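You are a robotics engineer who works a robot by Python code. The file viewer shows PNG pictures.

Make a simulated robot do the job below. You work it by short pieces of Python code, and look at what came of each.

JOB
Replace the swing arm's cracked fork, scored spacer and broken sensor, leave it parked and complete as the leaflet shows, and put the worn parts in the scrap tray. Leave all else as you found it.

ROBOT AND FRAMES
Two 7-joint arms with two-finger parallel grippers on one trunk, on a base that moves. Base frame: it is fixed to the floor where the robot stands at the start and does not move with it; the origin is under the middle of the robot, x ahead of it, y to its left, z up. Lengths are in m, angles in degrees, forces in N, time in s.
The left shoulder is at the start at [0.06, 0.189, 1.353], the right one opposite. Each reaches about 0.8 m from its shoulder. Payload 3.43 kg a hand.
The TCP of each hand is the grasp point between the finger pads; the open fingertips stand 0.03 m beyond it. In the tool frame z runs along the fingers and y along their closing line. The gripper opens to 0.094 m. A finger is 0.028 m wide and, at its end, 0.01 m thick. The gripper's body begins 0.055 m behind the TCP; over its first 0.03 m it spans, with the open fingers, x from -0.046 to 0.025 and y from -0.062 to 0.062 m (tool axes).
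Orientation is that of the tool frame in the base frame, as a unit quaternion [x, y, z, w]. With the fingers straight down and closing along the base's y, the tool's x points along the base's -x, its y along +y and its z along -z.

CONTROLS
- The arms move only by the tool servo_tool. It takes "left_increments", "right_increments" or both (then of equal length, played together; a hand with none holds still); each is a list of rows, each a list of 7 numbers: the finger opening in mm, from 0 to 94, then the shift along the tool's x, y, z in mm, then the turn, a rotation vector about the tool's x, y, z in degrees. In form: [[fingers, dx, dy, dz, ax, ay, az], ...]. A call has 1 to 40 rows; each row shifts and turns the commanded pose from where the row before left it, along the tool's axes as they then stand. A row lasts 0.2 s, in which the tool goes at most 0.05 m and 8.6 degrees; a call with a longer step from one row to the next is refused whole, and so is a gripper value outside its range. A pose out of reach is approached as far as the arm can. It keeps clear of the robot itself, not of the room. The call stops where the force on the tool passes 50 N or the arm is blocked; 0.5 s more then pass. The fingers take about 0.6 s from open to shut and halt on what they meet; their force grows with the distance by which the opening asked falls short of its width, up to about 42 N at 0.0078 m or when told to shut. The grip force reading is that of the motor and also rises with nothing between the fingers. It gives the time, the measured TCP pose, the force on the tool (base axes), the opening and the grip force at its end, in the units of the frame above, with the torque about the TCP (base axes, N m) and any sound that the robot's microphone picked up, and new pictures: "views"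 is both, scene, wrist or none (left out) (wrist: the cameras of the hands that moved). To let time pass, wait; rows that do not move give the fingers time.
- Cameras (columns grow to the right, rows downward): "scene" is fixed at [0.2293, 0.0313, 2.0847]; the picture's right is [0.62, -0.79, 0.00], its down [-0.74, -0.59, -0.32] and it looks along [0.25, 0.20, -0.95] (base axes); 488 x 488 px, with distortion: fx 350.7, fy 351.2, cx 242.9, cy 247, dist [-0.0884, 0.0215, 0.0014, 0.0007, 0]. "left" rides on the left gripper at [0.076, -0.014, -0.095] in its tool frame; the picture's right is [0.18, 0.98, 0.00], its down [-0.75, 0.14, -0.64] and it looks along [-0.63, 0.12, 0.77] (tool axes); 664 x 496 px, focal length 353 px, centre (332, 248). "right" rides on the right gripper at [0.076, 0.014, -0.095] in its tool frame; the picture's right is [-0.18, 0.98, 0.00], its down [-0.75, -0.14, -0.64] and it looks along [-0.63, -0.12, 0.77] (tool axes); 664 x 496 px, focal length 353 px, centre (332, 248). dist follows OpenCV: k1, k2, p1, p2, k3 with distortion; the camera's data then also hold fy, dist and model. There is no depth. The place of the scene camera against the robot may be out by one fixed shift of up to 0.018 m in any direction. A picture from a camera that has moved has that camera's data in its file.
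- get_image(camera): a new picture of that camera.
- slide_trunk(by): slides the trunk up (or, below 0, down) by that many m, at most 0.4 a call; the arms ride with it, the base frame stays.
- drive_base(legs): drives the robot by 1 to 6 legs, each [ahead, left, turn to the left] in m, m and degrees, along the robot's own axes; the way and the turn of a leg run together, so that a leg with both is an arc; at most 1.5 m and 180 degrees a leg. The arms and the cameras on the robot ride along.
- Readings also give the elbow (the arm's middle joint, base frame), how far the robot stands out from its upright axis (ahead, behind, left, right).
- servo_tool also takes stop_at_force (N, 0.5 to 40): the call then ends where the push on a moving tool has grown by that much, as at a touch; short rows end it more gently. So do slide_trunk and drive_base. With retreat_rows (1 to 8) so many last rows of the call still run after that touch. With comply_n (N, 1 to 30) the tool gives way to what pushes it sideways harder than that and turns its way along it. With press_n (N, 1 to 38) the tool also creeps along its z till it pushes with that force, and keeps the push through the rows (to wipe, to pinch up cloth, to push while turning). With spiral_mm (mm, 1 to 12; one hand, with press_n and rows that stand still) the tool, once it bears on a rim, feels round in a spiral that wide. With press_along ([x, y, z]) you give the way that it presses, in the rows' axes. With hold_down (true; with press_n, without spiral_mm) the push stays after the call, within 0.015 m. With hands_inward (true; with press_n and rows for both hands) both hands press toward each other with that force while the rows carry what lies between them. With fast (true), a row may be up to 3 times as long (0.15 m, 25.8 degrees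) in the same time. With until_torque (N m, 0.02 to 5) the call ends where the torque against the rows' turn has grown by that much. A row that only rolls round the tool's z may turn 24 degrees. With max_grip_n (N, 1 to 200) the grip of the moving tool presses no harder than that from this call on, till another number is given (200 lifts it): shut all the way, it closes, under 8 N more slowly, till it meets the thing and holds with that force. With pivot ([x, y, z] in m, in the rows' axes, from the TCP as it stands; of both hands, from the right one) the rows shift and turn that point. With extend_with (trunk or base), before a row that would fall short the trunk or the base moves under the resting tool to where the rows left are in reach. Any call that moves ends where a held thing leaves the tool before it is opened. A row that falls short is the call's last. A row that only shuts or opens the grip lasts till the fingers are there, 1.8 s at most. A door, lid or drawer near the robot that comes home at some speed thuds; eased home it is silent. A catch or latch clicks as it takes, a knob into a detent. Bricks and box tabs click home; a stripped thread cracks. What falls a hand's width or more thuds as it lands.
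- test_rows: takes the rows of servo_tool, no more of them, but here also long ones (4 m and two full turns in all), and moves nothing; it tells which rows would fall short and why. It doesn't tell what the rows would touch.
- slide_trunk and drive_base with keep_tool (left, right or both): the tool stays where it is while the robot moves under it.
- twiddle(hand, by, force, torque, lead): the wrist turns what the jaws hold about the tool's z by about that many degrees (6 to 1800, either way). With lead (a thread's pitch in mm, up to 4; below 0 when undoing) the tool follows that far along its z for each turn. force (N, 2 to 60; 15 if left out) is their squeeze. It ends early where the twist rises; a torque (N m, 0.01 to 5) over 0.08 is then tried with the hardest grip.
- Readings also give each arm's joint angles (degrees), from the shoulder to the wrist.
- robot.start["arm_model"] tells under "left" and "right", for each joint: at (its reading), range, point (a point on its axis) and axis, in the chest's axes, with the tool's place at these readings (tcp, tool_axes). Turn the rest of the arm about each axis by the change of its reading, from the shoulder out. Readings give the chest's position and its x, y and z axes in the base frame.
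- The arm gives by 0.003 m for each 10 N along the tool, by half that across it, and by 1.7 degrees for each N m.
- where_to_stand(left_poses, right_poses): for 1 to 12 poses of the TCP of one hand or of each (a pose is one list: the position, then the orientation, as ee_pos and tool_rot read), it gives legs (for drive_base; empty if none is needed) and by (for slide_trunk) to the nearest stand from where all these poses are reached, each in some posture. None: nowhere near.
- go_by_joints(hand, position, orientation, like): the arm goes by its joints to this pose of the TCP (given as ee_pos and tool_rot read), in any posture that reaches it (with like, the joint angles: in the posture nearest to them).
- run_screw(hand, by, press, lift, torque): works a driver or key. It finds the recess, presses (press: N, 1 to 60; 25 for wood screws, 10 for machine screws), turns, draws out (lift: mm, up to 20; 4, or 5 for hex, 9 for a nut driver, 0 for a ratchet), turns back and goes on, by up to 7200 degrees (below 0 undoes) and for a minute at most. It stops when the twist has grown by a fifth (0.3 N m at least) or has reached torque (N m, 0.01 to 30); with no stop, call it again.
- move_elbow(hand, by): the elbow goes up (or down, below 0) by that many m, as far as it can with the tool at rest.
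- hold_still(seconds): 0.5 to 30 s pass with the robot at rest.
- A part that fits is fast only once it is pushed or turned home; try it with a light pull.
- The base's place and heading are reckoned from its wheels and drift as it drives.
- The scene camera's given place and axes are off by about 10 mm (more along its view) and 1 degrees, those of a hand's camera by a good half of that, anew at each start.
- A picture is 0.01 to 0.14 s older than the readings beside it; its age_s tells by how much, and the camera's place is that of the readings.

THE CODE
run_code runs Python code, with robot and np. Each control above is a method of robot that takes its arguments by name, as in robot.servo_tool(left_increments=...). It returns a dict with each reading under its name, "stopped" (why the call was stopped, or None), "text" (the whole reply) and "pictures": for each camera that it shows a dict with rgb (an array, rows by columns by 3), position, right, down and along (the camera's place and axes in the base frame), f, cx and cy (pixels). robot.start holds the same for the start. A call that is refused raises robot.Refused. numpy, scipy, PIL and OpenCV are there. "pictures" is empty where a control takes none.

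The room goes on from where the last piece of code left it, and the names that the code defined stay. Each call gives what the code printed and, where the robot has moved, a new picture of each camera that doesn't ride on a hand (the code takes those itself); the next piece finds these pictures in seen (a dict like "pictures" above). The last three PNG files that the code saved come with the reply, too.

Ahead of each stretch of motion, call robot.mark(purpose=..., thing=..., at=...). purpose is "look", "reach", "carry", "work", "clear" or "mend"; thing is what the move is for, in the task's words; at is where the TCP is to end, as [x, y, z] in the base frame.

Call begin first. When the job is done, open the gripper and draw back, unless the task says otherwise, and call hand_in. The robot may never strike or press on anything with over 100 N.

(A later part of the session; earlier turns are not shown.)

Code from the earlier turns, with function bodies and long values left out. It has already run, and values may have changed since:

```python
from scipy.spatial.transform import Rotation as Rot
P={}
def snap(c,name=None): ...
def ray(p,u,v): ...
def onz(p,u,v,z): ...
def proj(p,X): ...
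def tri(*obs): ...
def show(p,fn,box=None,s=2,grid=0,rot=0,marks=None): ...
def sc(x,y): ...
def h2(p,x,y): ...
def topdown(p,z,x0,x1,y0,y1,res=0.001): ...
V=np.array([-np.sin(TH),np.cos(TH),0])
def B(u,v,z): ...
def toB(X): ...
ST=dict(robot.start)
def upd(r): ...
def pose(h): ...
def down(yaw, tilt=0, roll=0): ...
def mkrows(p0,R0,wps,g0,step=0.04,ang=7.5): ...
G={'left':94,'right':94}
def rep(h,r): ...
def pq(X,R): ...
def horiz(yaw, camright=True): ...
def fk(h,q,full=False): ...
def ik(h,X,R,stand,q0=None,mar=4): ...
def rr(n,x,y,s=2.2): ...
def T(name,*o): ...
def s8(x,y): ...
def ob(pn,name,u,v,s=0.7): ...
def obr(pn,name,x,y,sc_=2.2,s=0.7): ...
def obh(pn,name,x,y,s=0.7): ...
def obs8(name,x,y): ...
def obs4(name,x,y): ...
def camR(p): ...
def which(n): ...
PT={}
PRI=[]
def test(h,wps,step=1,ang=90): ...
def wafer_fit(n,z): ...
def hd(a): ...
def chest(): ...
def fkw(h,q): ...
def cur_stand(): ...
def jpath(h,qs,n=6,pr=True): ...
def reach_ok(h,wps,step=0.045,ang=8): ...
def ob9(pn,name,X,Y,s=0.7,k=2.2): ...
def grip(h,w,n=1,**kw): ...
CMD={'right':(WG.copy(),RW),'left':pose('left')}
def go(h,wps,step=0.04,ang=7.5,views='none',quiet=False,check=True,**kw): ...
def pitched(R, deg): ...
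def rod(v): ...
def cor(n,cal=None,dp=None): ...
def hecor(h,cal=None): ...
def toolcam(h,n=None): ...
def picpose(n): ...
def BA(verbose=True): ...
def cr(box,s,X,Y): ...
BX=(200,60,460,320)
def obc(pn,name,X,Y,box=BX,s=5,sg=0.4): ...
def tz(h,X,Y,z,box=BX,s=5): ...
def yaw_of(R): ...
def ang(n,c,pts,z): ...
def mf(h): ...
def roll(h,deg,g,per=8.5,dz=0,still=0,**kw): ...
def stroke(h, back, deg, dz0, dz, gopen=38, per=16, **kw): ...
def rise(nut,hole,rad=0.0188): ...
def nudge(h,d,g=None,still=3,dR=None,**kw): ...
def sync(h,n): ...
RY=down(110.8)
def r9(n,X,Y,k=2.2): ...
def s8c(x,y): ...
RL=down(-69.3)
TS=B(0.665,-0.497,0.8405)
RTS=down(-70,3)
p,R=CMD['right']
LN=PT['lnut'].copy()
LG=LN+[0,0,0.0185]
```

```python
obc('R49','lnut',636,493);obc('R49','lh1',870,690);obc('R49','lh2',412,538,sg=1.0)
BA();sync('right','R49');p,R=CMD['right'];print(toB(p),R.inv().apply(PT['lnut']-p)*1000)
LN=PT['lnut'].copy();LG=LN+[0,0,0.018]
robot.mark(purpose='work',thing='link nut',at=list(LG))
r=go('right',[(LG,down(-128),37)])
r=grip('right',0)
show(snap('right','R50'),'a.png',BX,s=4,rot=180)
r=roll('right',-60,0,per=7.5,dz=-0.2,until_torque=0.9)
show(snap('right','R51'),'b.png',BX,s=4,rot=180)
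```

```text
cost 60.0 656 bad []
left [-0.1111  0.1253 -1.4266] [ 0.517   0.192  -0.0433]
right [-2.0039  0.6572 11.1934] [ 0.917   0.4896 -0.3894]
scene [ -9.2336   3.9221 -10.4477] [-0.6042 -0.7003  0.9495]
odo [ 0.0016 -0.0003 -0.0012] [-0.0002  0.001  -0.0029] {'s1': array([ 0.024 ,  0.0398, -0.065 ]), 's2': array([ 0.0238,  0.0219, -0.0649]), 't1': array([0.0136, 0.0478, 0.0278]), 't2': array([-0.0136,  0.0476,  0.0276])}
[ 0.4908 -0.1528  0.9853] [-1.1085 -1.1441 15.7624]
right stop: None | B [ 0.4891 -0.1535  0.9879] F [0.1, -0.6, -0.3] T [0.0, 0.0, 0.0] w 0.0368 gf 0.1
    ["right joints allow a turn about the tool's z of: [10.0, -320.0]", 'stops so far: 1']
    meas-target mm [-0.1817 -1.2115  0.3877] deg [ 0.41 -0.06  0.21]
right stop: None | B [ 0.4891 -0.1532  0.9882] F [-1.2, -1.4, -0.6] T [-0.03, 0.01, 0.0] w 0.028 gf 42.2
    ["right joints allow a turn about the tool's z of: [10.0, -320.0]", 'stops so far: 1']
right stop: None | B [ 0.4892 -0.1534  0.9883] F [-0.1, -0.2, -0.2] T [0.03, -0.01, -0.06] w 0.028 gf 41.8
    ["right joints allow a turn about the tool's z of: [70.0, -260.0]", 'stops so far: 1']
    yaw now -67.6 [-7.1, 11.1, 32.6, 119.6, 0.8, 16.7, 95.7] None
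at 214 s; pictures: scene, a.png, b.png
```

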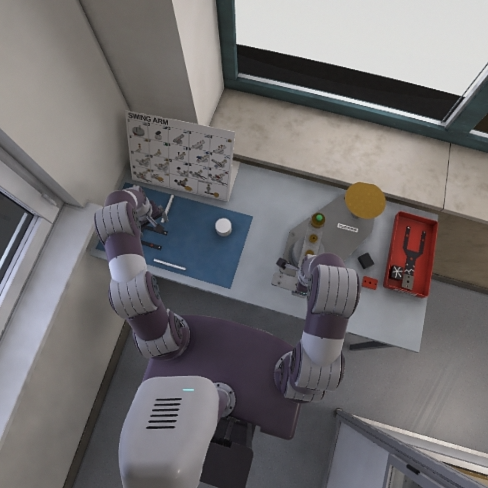

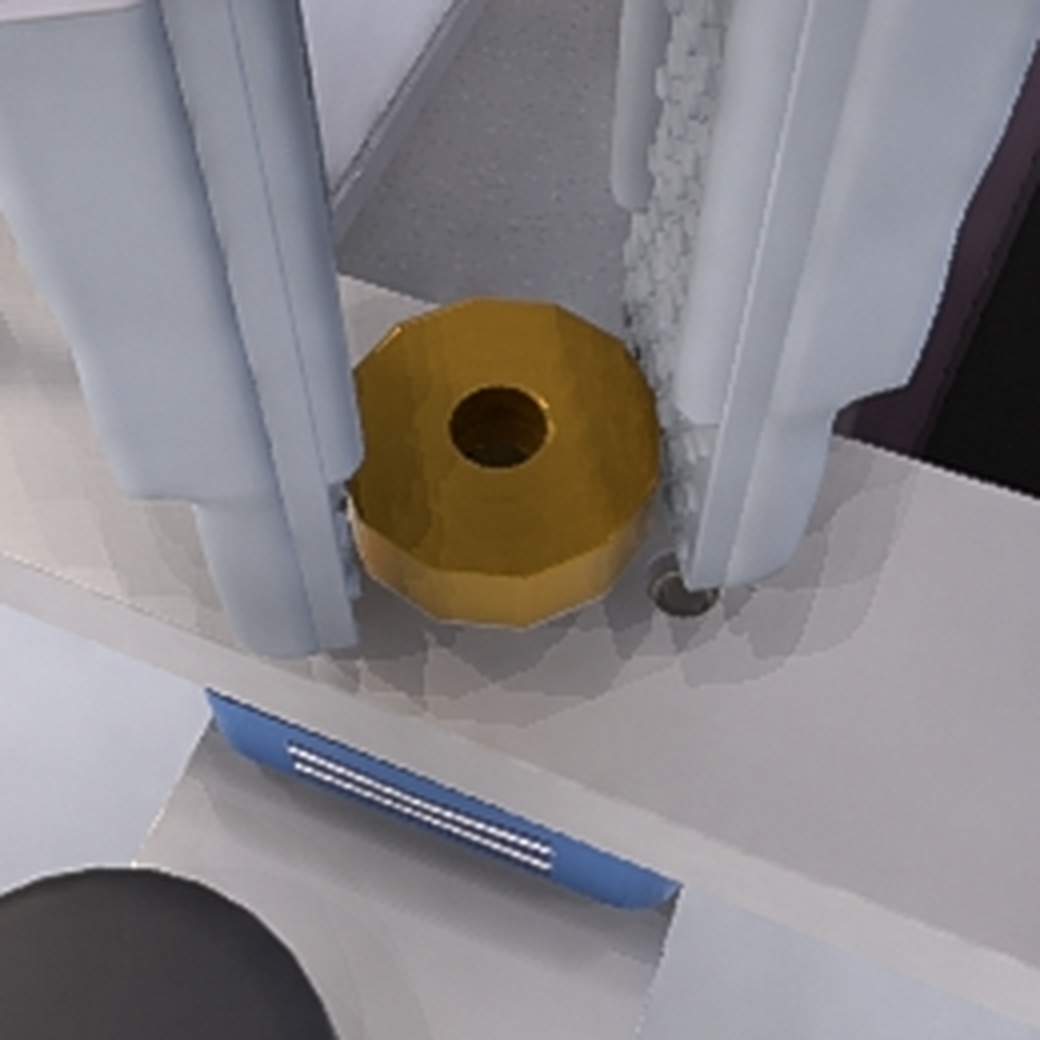

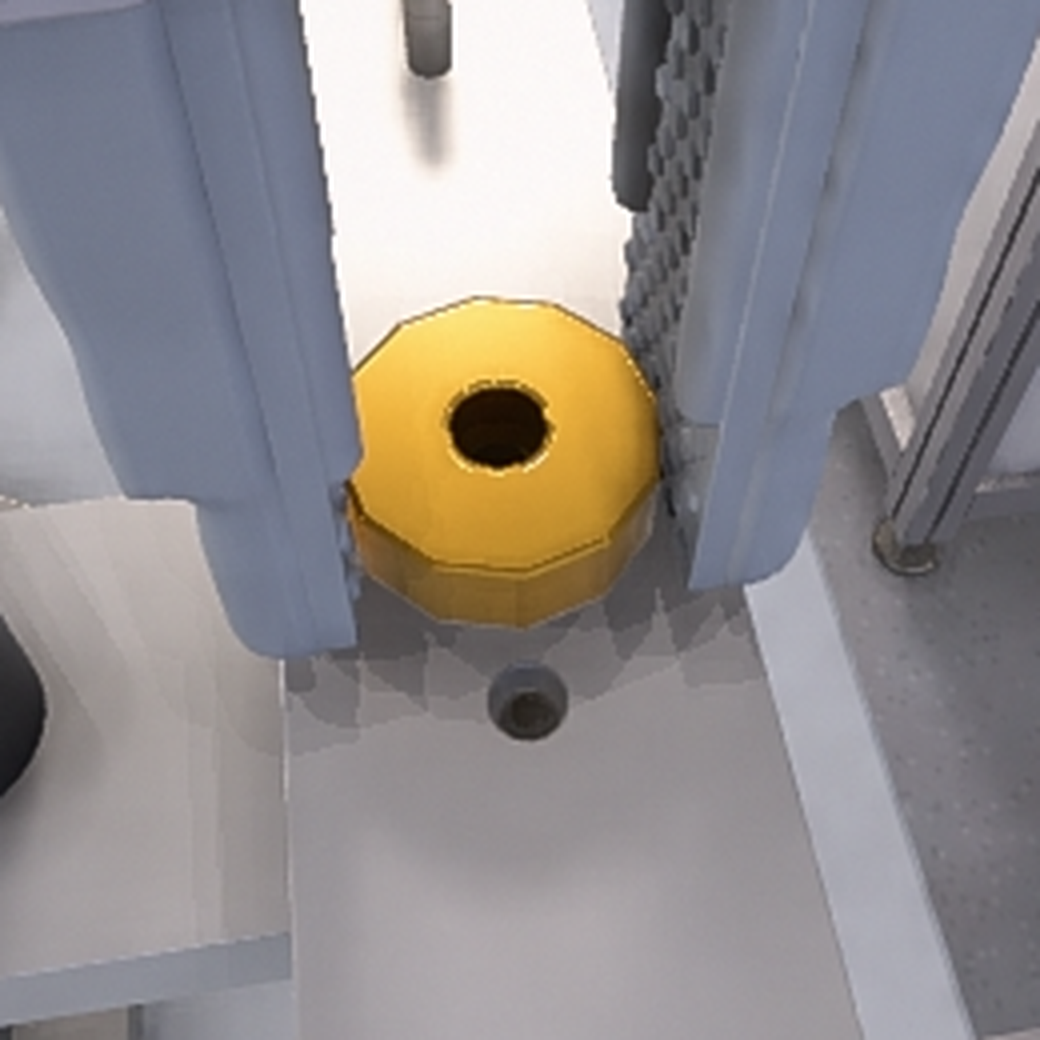

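```python
r=roll('right',-240,0,per=16,dz=-0.83-1.5,still=3);TOT2=300;fz=r['right_mean force'][2]
for i in range(4):
    if fz>-1.5 and i>0:break
    r=stroke('right',300,-300,max(0,-fz*0.28),-1.04-2.0,gopen=38);TOT2+=300
    fz=r['right_mean force'][2]
    n=f'R52_{i}';snap('right',n);print(TOT2,toB(picpose(n)[0]))
show(P[n],'a.png',BX,s=4,rot=180)
```

```text
right stop: None | B [ 0.4895 -0.153   0.9896] F [-1.8, -2.0, -3.3] T [-0.1, 0.2, 0.02] w 0.0271 gf 41.8
    ["right joints allow a turn about the tool's z of: [310.0, -20.0]", 'stops so far: 1']
    yaw now 172.4 [-7.2, 10.4, 34.6, 118.2, 0.3, 16.9, -144.0] [-0.79, -1.17, -1.78]
right stop: None | B [ 0.4913 -0.1523  0.9897] F [0.3, 0.6, 0.6] T [-0.02, 0.0, -0.02] w 0.0286 gf 42.2
    ["right joints allow a turn about the tool's z of: [10.0, -320.0]", 'stops so far: 1']
right stop: None | B [ 0.4899 -0.1538  0.9925] F [2.0, 1.7, -9.4] T [0.04, -0.05, -0.01] w 0.0285 gf 42.1
    ["right joints allow a turn about the tool's z of: [310.0, -20.0]", 'stops so far: 1']
    yaw now 172.3 [-7.2, 8.8, 36.0, 117.7, 0.0, 17.0, -143.5] [2.28, 1.36, -8.15]
600 [ 0.4896 -0.1518  0.9915]
right stop: None | B [ 0.4902 -0.1542  0.9919] F [-1.7, 0.3, -0.6] T [-0.04, 0.05, -0.04] w 0.0287 gf 42.3
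    ["right joints allow a turn about the tool's z of: [10.0, -320.0]", 'stops so far: 1']
right stop: None | B [ 0.4895 -0.1531  0.9937] F [-0.2, -1.4, -6.2] T [-0.12, 0.07, 0.03] w 0.0289 gf 41.7
    ["right joints allow a turn about the tool's z of: [310.0, -20.0]", 'stops so far: 1']
    yaw now 172.3 [-7.2, 8.3, 36.6, 117.2, 0.2, 17.8, -143.7] [-0.55, -0.78, -6.71]
900 [ 0.4906 -0.152   0.993 ]
right stop: None | B [ 0.4905 -0.1537  0.9935] F [-1.6, -1.1, 1.6] T [-0.01, 0.02, 0.0] w 0.027 gf 41.8
    ["right joints allow a turn about the tool's z of: [10.0, -320.0]", 'stops so far: 1']
right stop: None | B [ 0.49   -0.1533  0.9957] F [-1.9, 1.3, -4.1] T [-0.07, 0.14, 0.05] w 0.0269 gf 42.1
    ["right joints allow a turn about the tool's z of: [310.0, -20.0]", 'stops so far: 1']
    yaw now 172.2 [-6.8, 8.4, 36.7, 117.0, 0.9, 17.8, -144.6] [-1.31, 1.52, -4.33]
1200 [ 0.4892 -0.1536  0.9953]
right stop: None | B [ 0.4895 -0.1528  0.9973] F [0.0, -0.1, 1.8] T [0.01, 0.0, -0.06] w 0.0286 gf 41.8
    ["right joints allow a turn about the tool's z of: [10.0, -320.0]", 'stops so far: 1']
right stop: None | B [ 0.4893 -0.1537  1.0005] F [1.2, -0.1, -0.7] T [0.02, -0.02, 0.0] w 0.0286 gf 42.2
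    ["right joints allow a turn about the tool's z of: [310.0, -20.0]", 'stops so far: 1']
    yaw now 172.3 [-7.1, 7.8, 35.8, 117.7, 0.3, 18.6, -143.7] [0.11, 0.01, -0.81]
1500 [ 0.4884 -0.1526  1.0015]
at 251 s; pictures: scene, a.png
```

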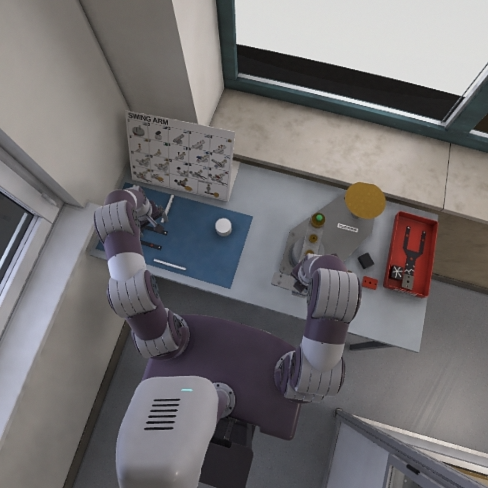

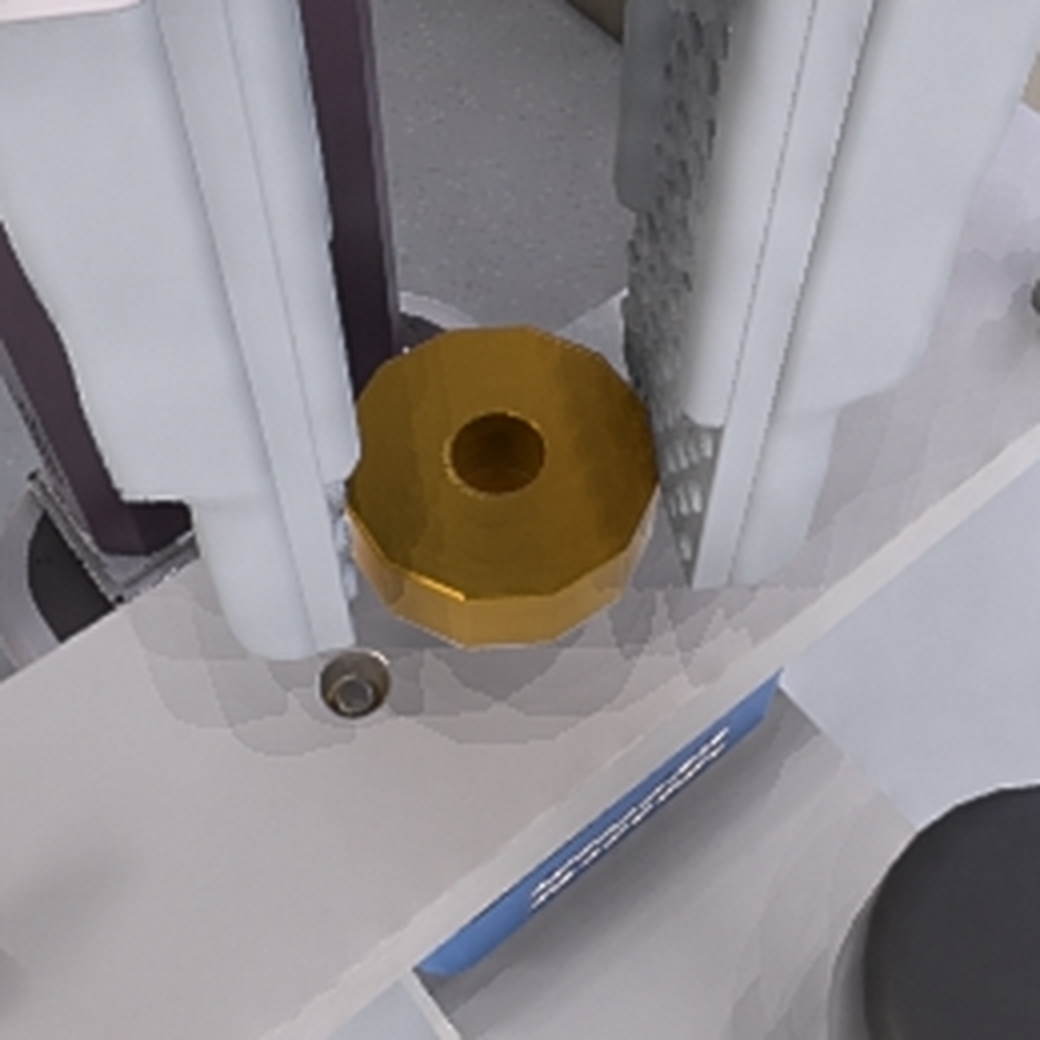

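```python
RN=down(172.3);CMD['right']=(B(0.489,-0.1528,1.0008),pose('right')[1])
N2=B(0.555,0.03,0.8355)
robot.mark(purpose='carry',thing='link nut',at=list(N2))
p,R=CMD['right']
r=go('right',[(p+[0,0,0.008],None,0)],step=0.004,stop_at_force=4)
if not r['stopped']:
    r=go('right',[(p+[0,0,0.035],None,0,0.015),(B(0.53,-0.02,1.03),RN,0),(B(0.555,0.03,0.97),RN,0),(N2+[0,0,0.04],RN,0),(N2+[0,0,0.01],RN,0,0.02)])
    r=go('right',[(N2-[0,0,0.008],RN,0)],step=0.003,stop_at_force=3)
    snap('right','R53');N2m=(pose('right')[0]+picpose('R53')[0])/2;print(toB(N2m));CMD['right']=(N2m,pose('right')[1])
    robot.mark(purpose='clear',thing='link nut',at=list(N2m+[0,0,0.04]))
    r=go('right',[(N2m,None,42),(N2m+[0,0,0.04],RN,46,0.02)])
    snap('right','R54')
    LK=B(0.4892,-0.1523,0.975)
    robot.mark(purpose='reach',thing='link',at=list(LK))
    r=go('right',[(B(0.555,0.03,0.97),RN,50),(B(0.53,-0.03,1.03),down(150),54),(LK+[0,0,0.055],RY,56),(LK+[0,0,0.04],RY,56,0.008)]+[(LK+[0,0,0.04],RY,56)]*2)
    show(snap('right','R55'),'a.png',s=2.2,rot=180);show(P['R55'],'b.png',BX,s=5,rot=180);print(toB(picpose('R55')[0]))
```

```text
right stop: None | B [ 0.4901 -0.1545  1.009 ] F [0.6, -0.2, -0.8] T [0.02, 0.01, 0.03] w 0.0286 gf 42.1
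    ["right joints allow a turn about the tool's z of: [310.0, -20.0]", 'stops so far: 1']
    meas-target mm [ 1.0538 -1.7422  0.2   ] deg [ 0.    0.   -0.11]
right stop: None | B [0.5575 0.03   0.8462] F [-0.4, 0.2, -0.6] T [0.0, 0.01, 0.01] w 0.0286 gf 41.5
    ["right joints allow a turn about the tool's z of: [290.0, -50.0]", 'stops so far: 1']
    meas-target mm [2.5124 0.0035 0.7   ] deg [ 0.11 -0.12 -0.1 ]
right stop: stopped in row 4 (right hand): the force on the tool changed by as much as was asked; the commanded pose now lies on the row's line, as far along as the tool got | B [0.5563 0.0306 0.8395] F [0.6, 0.4, -0.4] T [0.05, 0.0, -0.03] w 0.0286 gf 42.0
    ["right joints allow a turn about the tool's z of: [290.0, -50.0]", 'stops so far: 1', "stopped in row 4 (right hand): the force on the tool changed by as much as was asked; the commanded pose now lies on the row's line, as far along as the tool got"]
    meas-target mm [ 1.3425  0.5791 12.    ] deg [-0.01 -0.11 -0.1 ]
[0.5564 0.0309 0.8391]
right stop: None | B [0.5581 0.0329 0.8795] F [0.1, -0.5, 0.4] T [0.0, 0.05, 0.01] w 0.0452 gf 0.1
    ["right joints allow a turn about the tool's z of: [290.0, -50.0]", 'stops so far: 1']
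    meas-target mm [1.7537 2.0024 0.4479] deg [-0.11  0.01 -0.21]
right stop: None | B [ 0.4884 -0.1547  1.0145] F [-0.2, 0.1, 1.2] T [0.01, 0.01, 0.05] w 0.0556 gf 0.0
    ["right joints allow a turn about the tool's z of: [250.0, -90.0]", 'stops so far: 1']
    meas-target mm [-0.836  -2.4279 -0.5   ] deg [0.26 0.38 0.07]
[ 0.4891 -0.1538  1.0144]
at 261 s; pictures: scene, a.png, b.png
```

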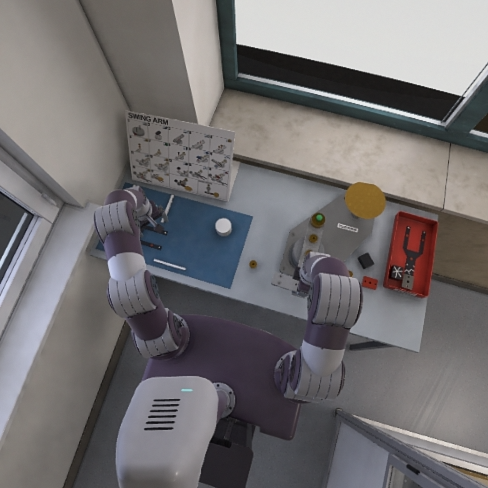

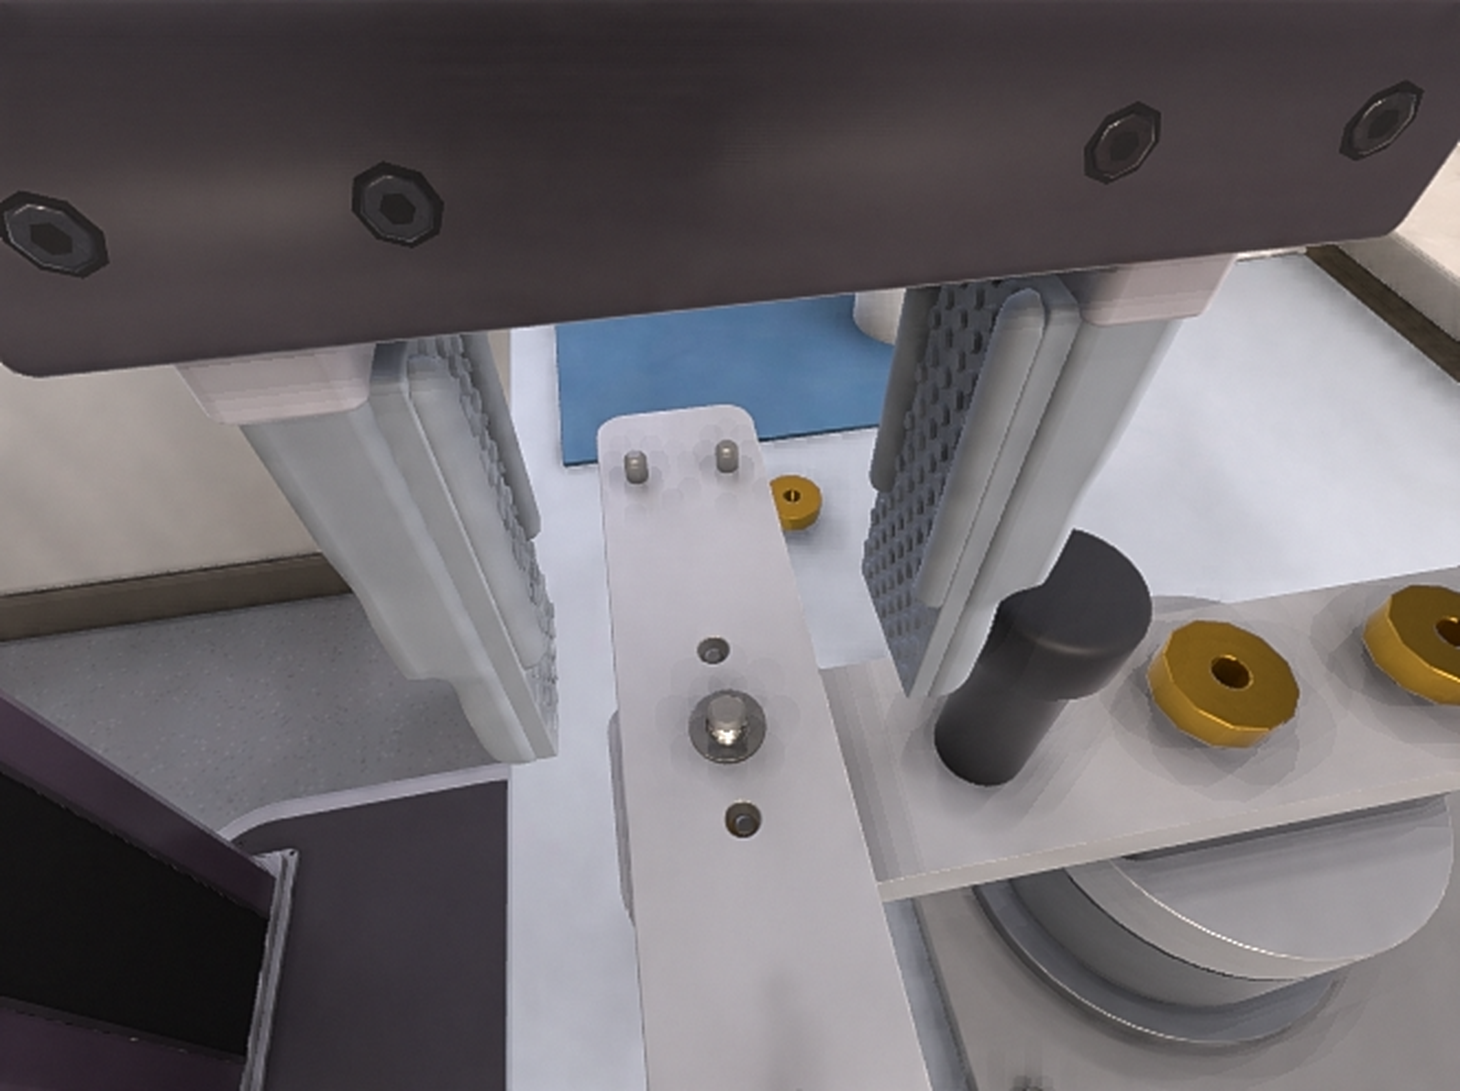

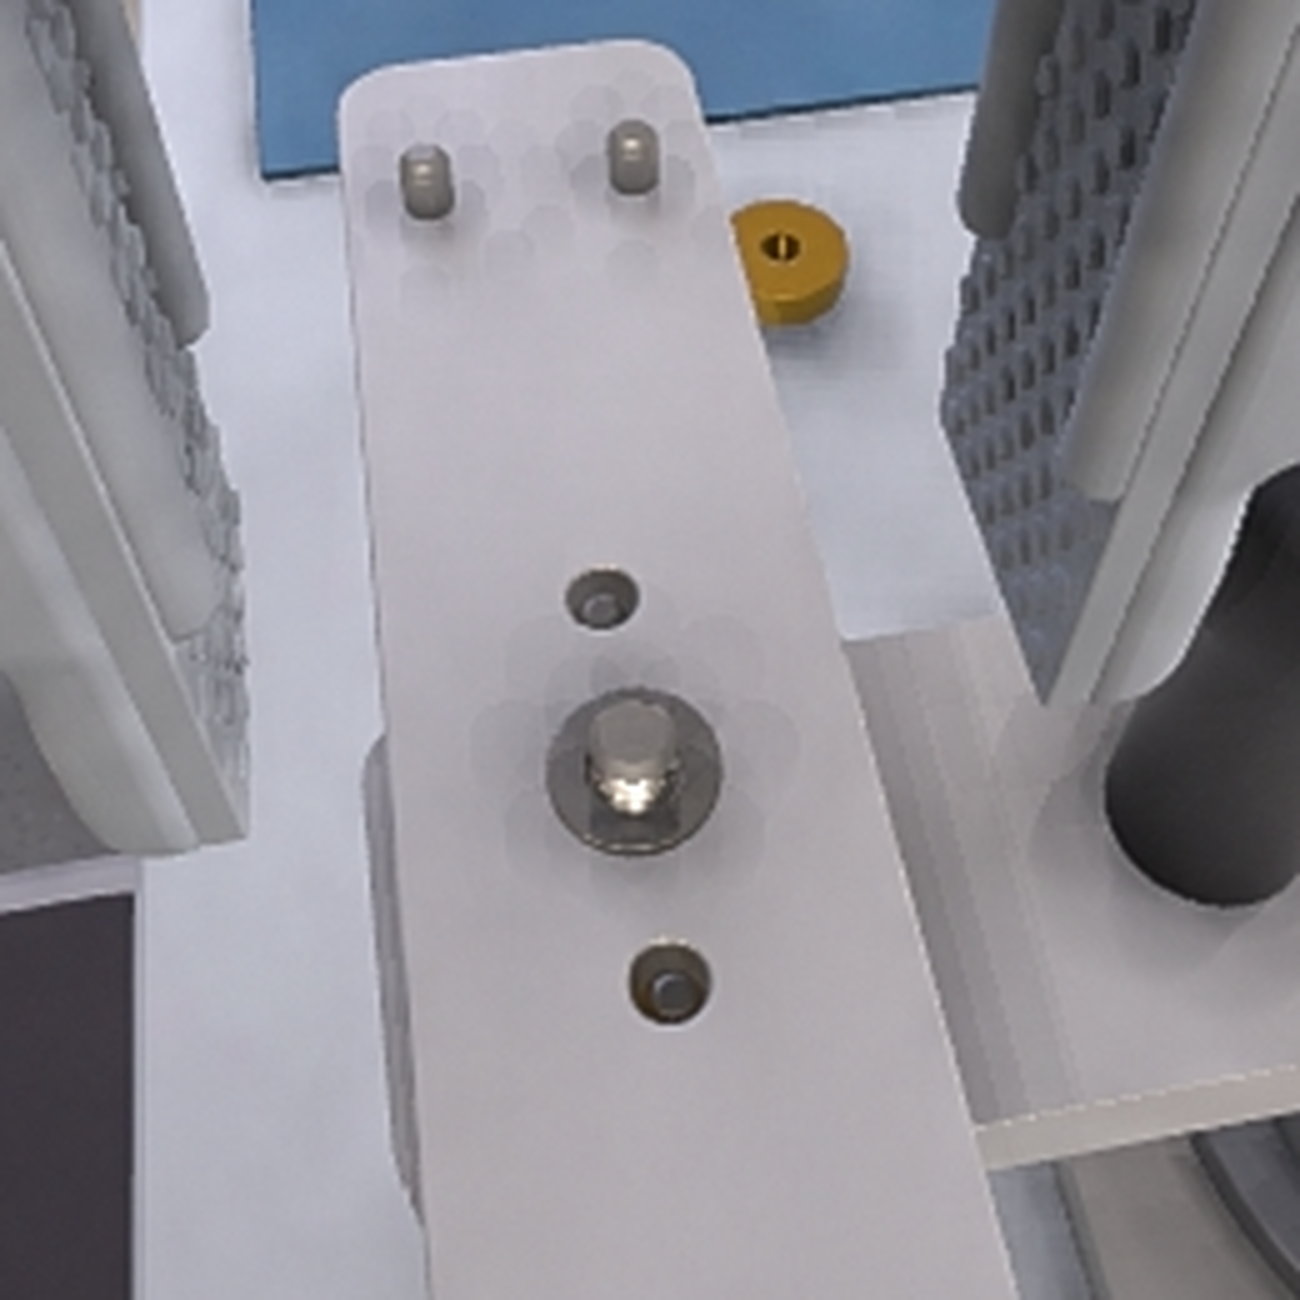

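```python
obc('R55','lh1',602,598);obc('R55','lh2',670,983);obr('R55','hn1',1229,671);obr('R55','matFR',564,463);obc('R55','n2',780,246,sg=.7)
u_,v_=cr(BX,5,620,566);ob('R53','n2',u_,v_,0.7)
PRI.append(lambda d:(d['lh1'][2]-d['lh2'][2])/0.0002)
BA()
for n in('lh1','lh2','lnut','n2'):print(n,toB(PT[n]))
c=(PT['lh1']+PT['lh2'])/2;d=PT['lh1']-PT['fd2'];print(toB(c),np.degrees(np.arctan2(d[1],d[0])))
p,R=picpose('R55');print(toB(p),(R*RY.inv()).as_rotvec(degrees=True))
o,dd=ray(cor('R55'),*cr(BX,5,631,730));t=((c-o)@V)/(dd@V);print('stud top',toB(o+t*dd))
print('pegs',[toB(onz(cor('R55'),*cr(BX,5,*xy),0.9533)) for xy in((428,203),(633,178))])
print('edges',[toB(onz(cor('R55'),*cr(BX,5,*xy),0.9533)) for xy in((350,300),(428,1280),(762,350),(1008,1280))])
```

```text
cost 61.1 681 bad []
left [-0.1658  0.125  -1.5626] [ 0.5139  0.2023 -0.0415]
right [-1.9506  0.6651 11.1008] [ 0.923   0.4748 -0.3861]
scene [ -9.2061   3.8438 -10.4182] [-0.6044 -0.7027  0.951 ]
odo [ 0.0017 -0.0002 -0.0012] [-0.0001  0.0011 -0.003 ] {'s1': array([ 0.0239,  0.0399, -0.065 ]), 's2': array([ 0.0237,  0.022 , -0.0649]), 't1': array([0.0137, 0.0479, 0.0279]), 't2': array([-0.0136,  0.0476,  0.0276])}
lh1 [ 0.4898 -0.1334  0.9532]
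lh2 [ 0.4888 -0.1714  0.9532]
lnut [ 0.4893 -0.1522  0.9695]
n2 [0.5563 0.031  0.8155]
[ 0.4893 -0.1524  0.9532] 110.43791699538723
[ 0.4888 -0.1542  1.0145] [ 0.1907  0.3384 -0.0398]
stud top [ 0.4892 -0.1524  0.9622]
pegs [array([ 0.4795, -0.0769,  0.9533]), array([ 0.5037, -0.0775,  0.9533])]
edges [array([ 0.4692, -0.0901,  0.9533]), array([ 0.4663, -0.19  ,  0.9533]), array([ 0.5124, -0.1061,  0.9533]), array([ 0.5094, -0.1984,  0.9533])]
at 261 s; pictures: none, as the robot has not moved
```

```python
sync('right','R55');RK=down(110.45)
dk=np.array([np.cos(np.radians(110.45)),np.sin(np.radians(110.45)),0])
STUD=B(0.4893,-0.1523,0.9532)
LK=STUD-dk*0.025+[0,0,0.0205]
r=go('right',[(LK+[0,0,0.025],RK,55,0.02),(LK,RK,54,0.007),(LK,RK,54)])
show(snap('right','R56'),'a.png',BX,s=4,rot=180);print(toB(picpose('R56')[0]))
r=grip('right',0)
show(snap('right','R57'),'b.png',BX,s=5,rot=180);print(toB(picpose('R57')[0]))
```

```text
right stop: None | B [ 0.4891 -0.1764  0.9743] F [-0.8, -0.5, -0.1] T [0.01, 0.03, 0.01] w 0.0546 gf 0.0
    ["right joints allow a turn about the tool's z of: [250.0, -80.0]", 'stops so far: 1']
    meas-target mm [0.3406 0.8574 0.6   ] deg [-0.22 -0.12 -0.09]
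[ 0.4892 -0.1759  0.9741]
right stop: None | B [ 0.4887 -0.1764  0.9746] F [0.1, -1.0, 0.5] T [0.01, -0.05, 0.01] w 0.0436 gf 42.1
    ["right joints allow a turn about the tool's z of: [250.0, -80.0]", 'stops so far: 1']
[ 0.4888 -0.176   0.9745]
at 264 s; pictures: scene, a.png, b.png
```

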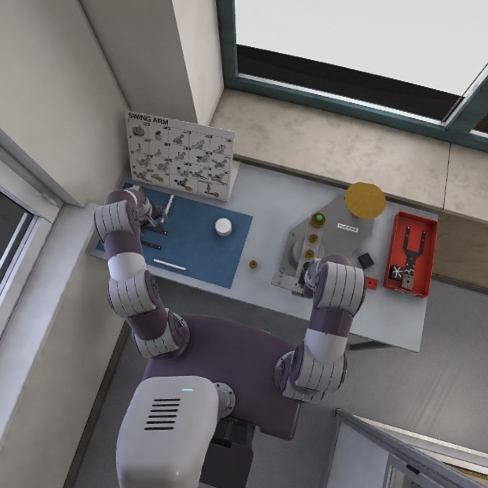

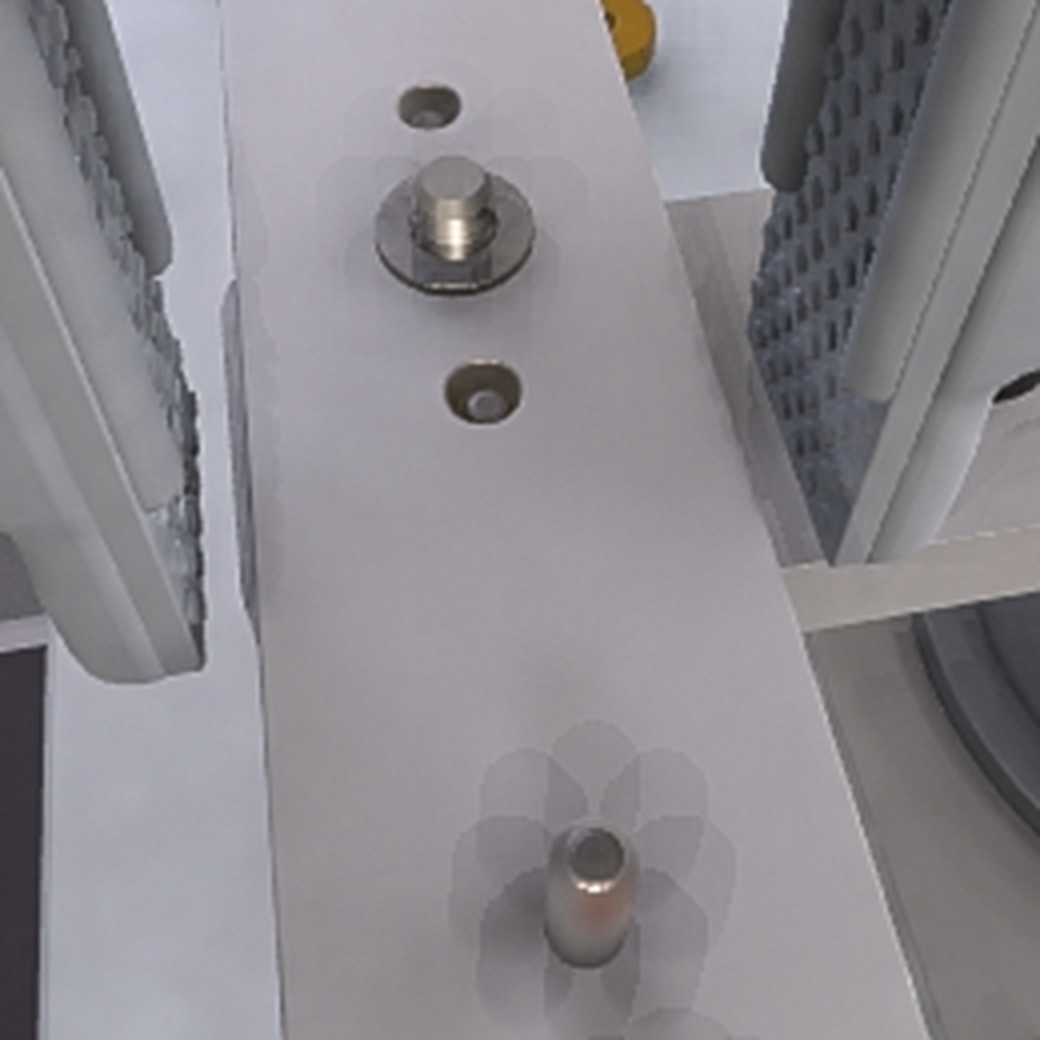

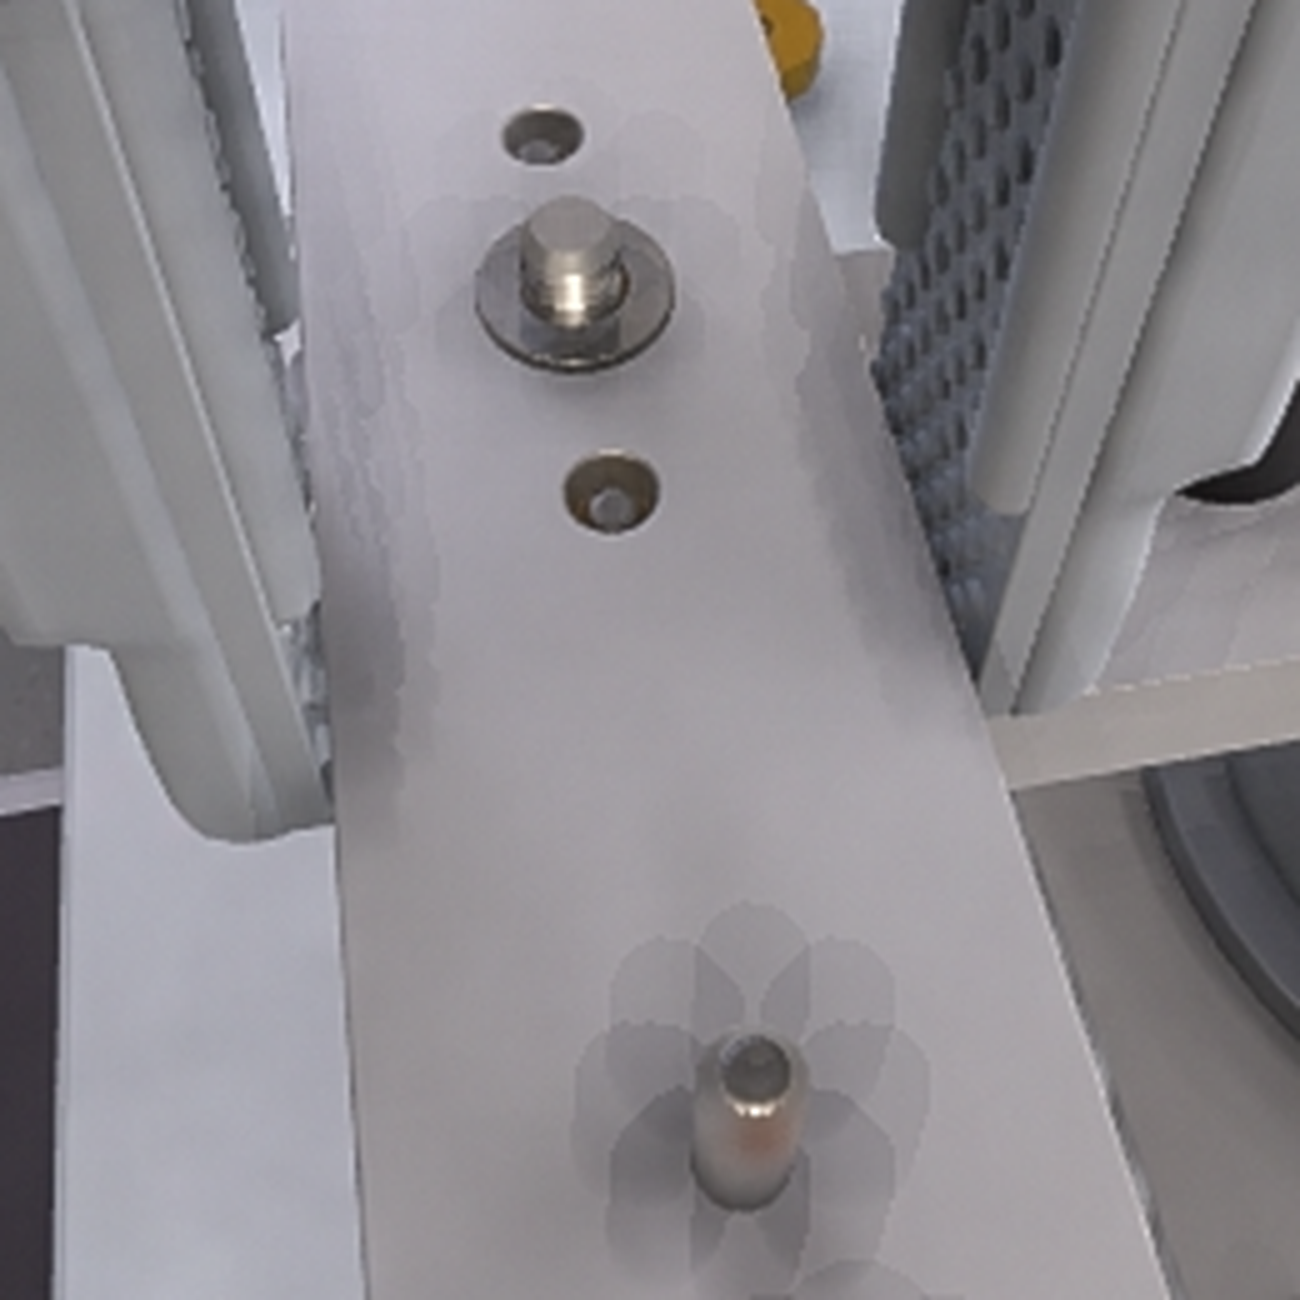

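```python
LP=B(0.50,-0.39,0.8005+0.012+0.021)
robot.mark(purpose='carry',thing='link with washer',at=list(LP))
r=go('right',[(LK+[0,0,0.012],RK,0,0.002),(LK+[0,0,0.028],RK,0,0.004),(LK+[0,0,0.028],RK,0),(LK+[0,0,0.028],RK,0)],stop_at_force=10)
show(snap('right','R58'),'a.png',BX,s=5,rot=180);print(toB(picpose('R58')[0]),r.get('right_mean force'))
```

```text
right stop: None | B [ 0.4901 -0.1776  1.0014] F [1.1, 0.7, -3.7] T [-0.03, -0.02, -0.03] w 0.0436 gf 41.8
    ["right joints allow a turn about the tool's z of: [250.0, -80.0]", 'stops so far: 1']
    meas-target mm [ 1.3805 -0.3125 -0.3   ] deg [-0.41  0.01 -0.09]
[ 0.4889 -0.1771  0.9994] [0.1, 0.07, -3.44]
at 267 s; pictures: scene, a.png
```

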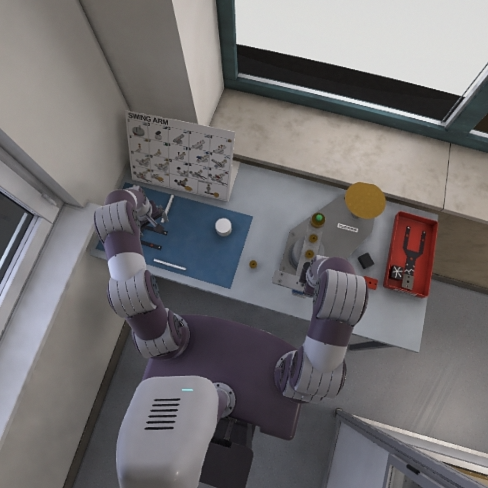

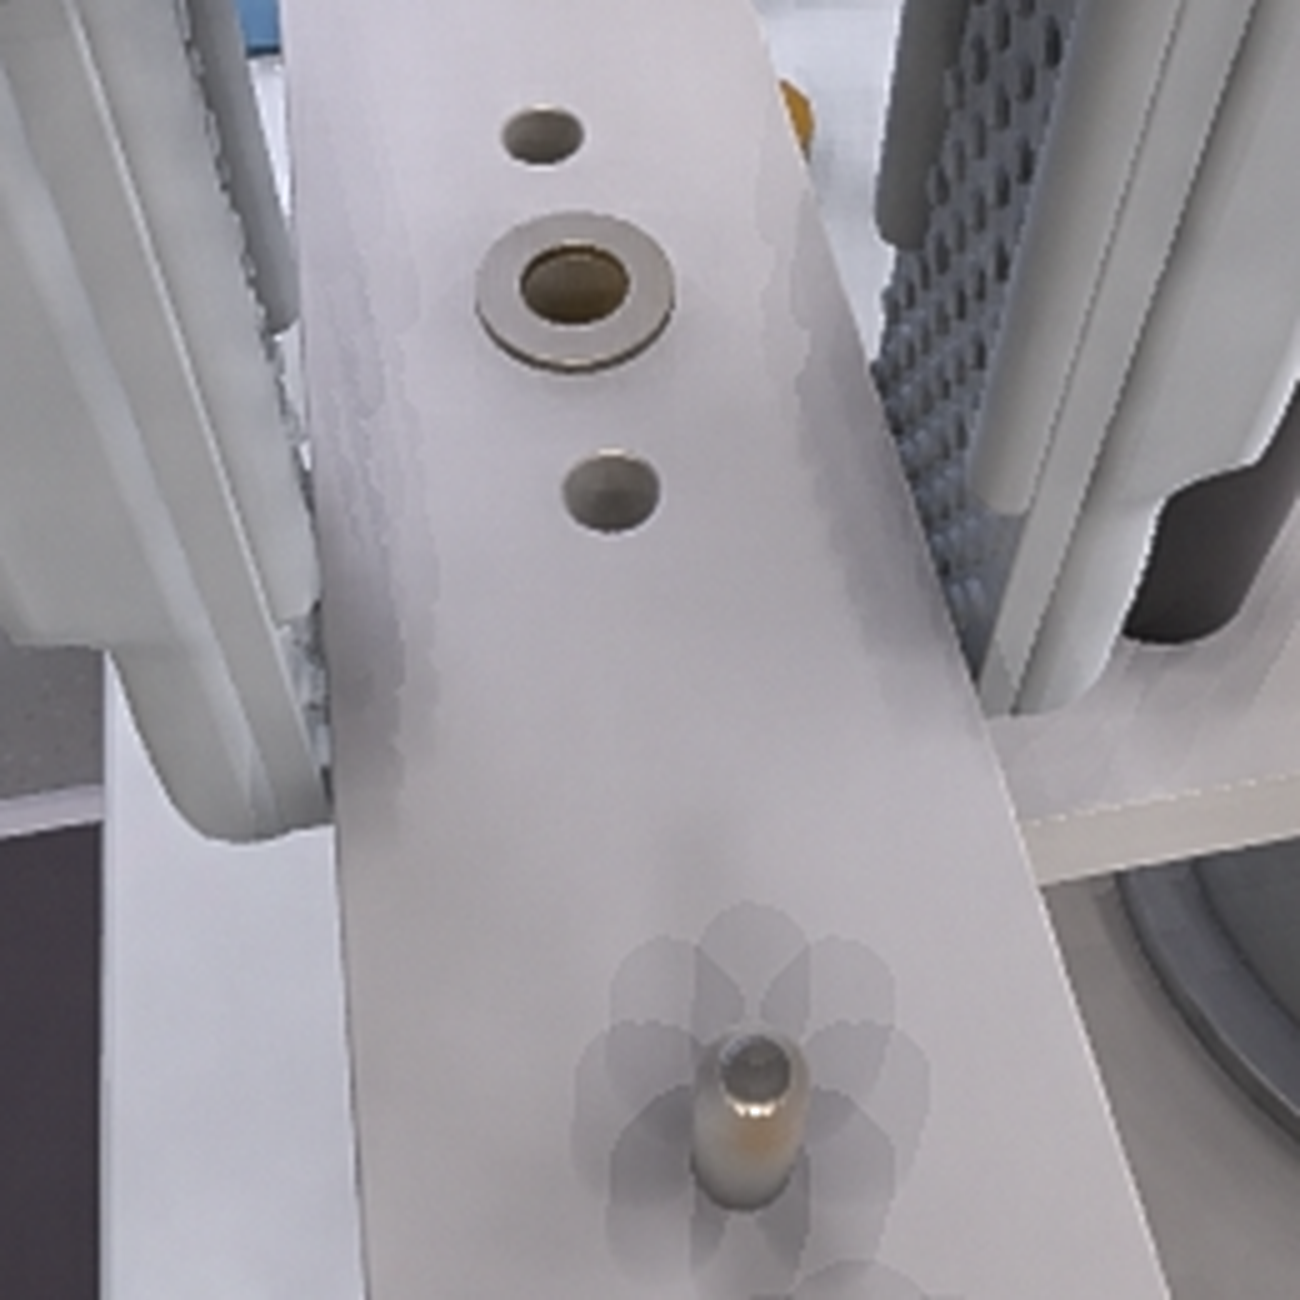

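```python
def smooth(p0,R0,wps,g0,n):
    # n rows along the waypoints, easing in and out
    Ps=[np.array(p0)]+[np.array(w[0]) for w in wps];Rs=[R0];gs=[g0]
    for w in wps: Rs.append(w[1] if w[1] is not None else Rs[-1]);gs.append(w[2] if w[2] is not None else gs[-1])
    L=np.r_[0,np.cumsum([max(np.linalg.norm(b-a),(Rs[i].inv()*Rs[i+1]).magnitude()*0.3,1e-4) for i,(a,b) in enumerate(zip(Ps[:-1],Ps[1:]))])]
    w=np.minimum(1,np.minimum(np.arange(n)+1,n-np.arange(n))/3.);s=np.cumsum(w)/w.sum()*L[-1]
    out=[]
    for x in s:
        i=min(np.searchsorted(L,x,'right')-1,len(wps)-1);t=min(1,(x-L[i])/(L[i+1]-L[i]))
        out.append((Ps[i]+(Ps[i+1]-Ps[i])*t,Rs[i]*Rot.from_rotvec((Rs[i].inv()*Rs[i+1]).as_rotvec()*t),gs[i]+(gs[i+1]-gs[i])*t,1.0))
    return out
def both(wl,wr,n,still=2,**kw):
    rows={};end={}
    for h,w in(('left',wl),('right',wr)):
        if w is None:continue
        pts=smooth(*CMD[h],w,G[h],n);pts+= [pts[-1]]*still
        rows[h+'_increments']=mkrows(*CMD[h],pts,G[h],step=1,ang=90);end[h]=pts[-1]
    t=robot.test_rows(**rows)['text']
    if 'every row' not in t: raise RuntimeError(t)
    r=upd(robot.servo_tool(**rows,**kw))
    for h in end:
        G[h]=end[h][2];CMD[h]=pose(h) if r['stopped'] else (end[h][0],end[h][1]);rep(h,r);pm,Rm=pose(h)
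        print('    meas-target mm',toB(pm-end[h][0])*1000,'deg',(Rm*end[h][1].inv()).as_rotvec(degrees=True).round(2),ST[h+'_joint angles'])
    return r
CMD['left']=pose('left');print(toB(CMD['left'][0]),yaw_of(CMD['left'][1]))
RLs=down(-69.55)
ASIDE=B(0.49,-0.43,1.015)
robot.mark(purpose='reach',thing='scored spacer',at=list(STUD+[0,0,0.008]))
r=both([(B(0.54,0.25,1.02),down(20),80),(B(0.495,-0.05,1.035),down(-55),60),(STUD+[0,0,0.06],RLs,56)],[(LK+B(0,-0.015,0.04),RK,0),(ASIDE,RK,0)],24)
show(snap('left','L6'),'a.png',s=2.2,rot=180);show(P['L6'],'b.png',BX,s=5,rot=180);show(snap('right','R59'),'c.png',BX,s=3,rot=180);print(toB(picpose('L6')[0]))
```

```text
[0.5656 0.409  0.9502] 71.4
left stop: None | B [ 0.4872 -0.1515  1.0101] F [0.4, -0.1, 0.6] T [0.01, 0.04, -0.02] w 0.057 gf 0.1
    ["left joints allow a turn about the tool's z of: [130.0, -210.0]", "right joints allow a turn about the tool's z of: [300.0, -40.0]", 'stops so far: 1']
    meas-target mm [-2.106   0.8403 -3.1   ] deg [ 0.22  0.12 -0.09] [-51.2, 27.8, 32.1, 78.2, -0.2, 42.0, -39.8]
right stop: None | B [ 0.4884 -0.4301  1.0171] F [0.7, -0.1, -4.7] T [0.0, 0.0, -0.01] w 0.0436 gf 41.8
    ["left joints allow a turn about the tool's z of: [130.0, -210.0]", "right joints allow a turn about the tool's z of: [300.0, -40.0]", 'stops so far: 1']
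    meas-target mm [-1.6107 -0.1327  2.1   ] deg [-0.16 -0.03  0.17] [41.2, 18.9, 28.9, 100.5, -0.4, 31.5, -129.7]
[ 0.4875 -0.1519  1.009 ]
at 273 s; pictures: scene, a.png, b.png, c.png
```

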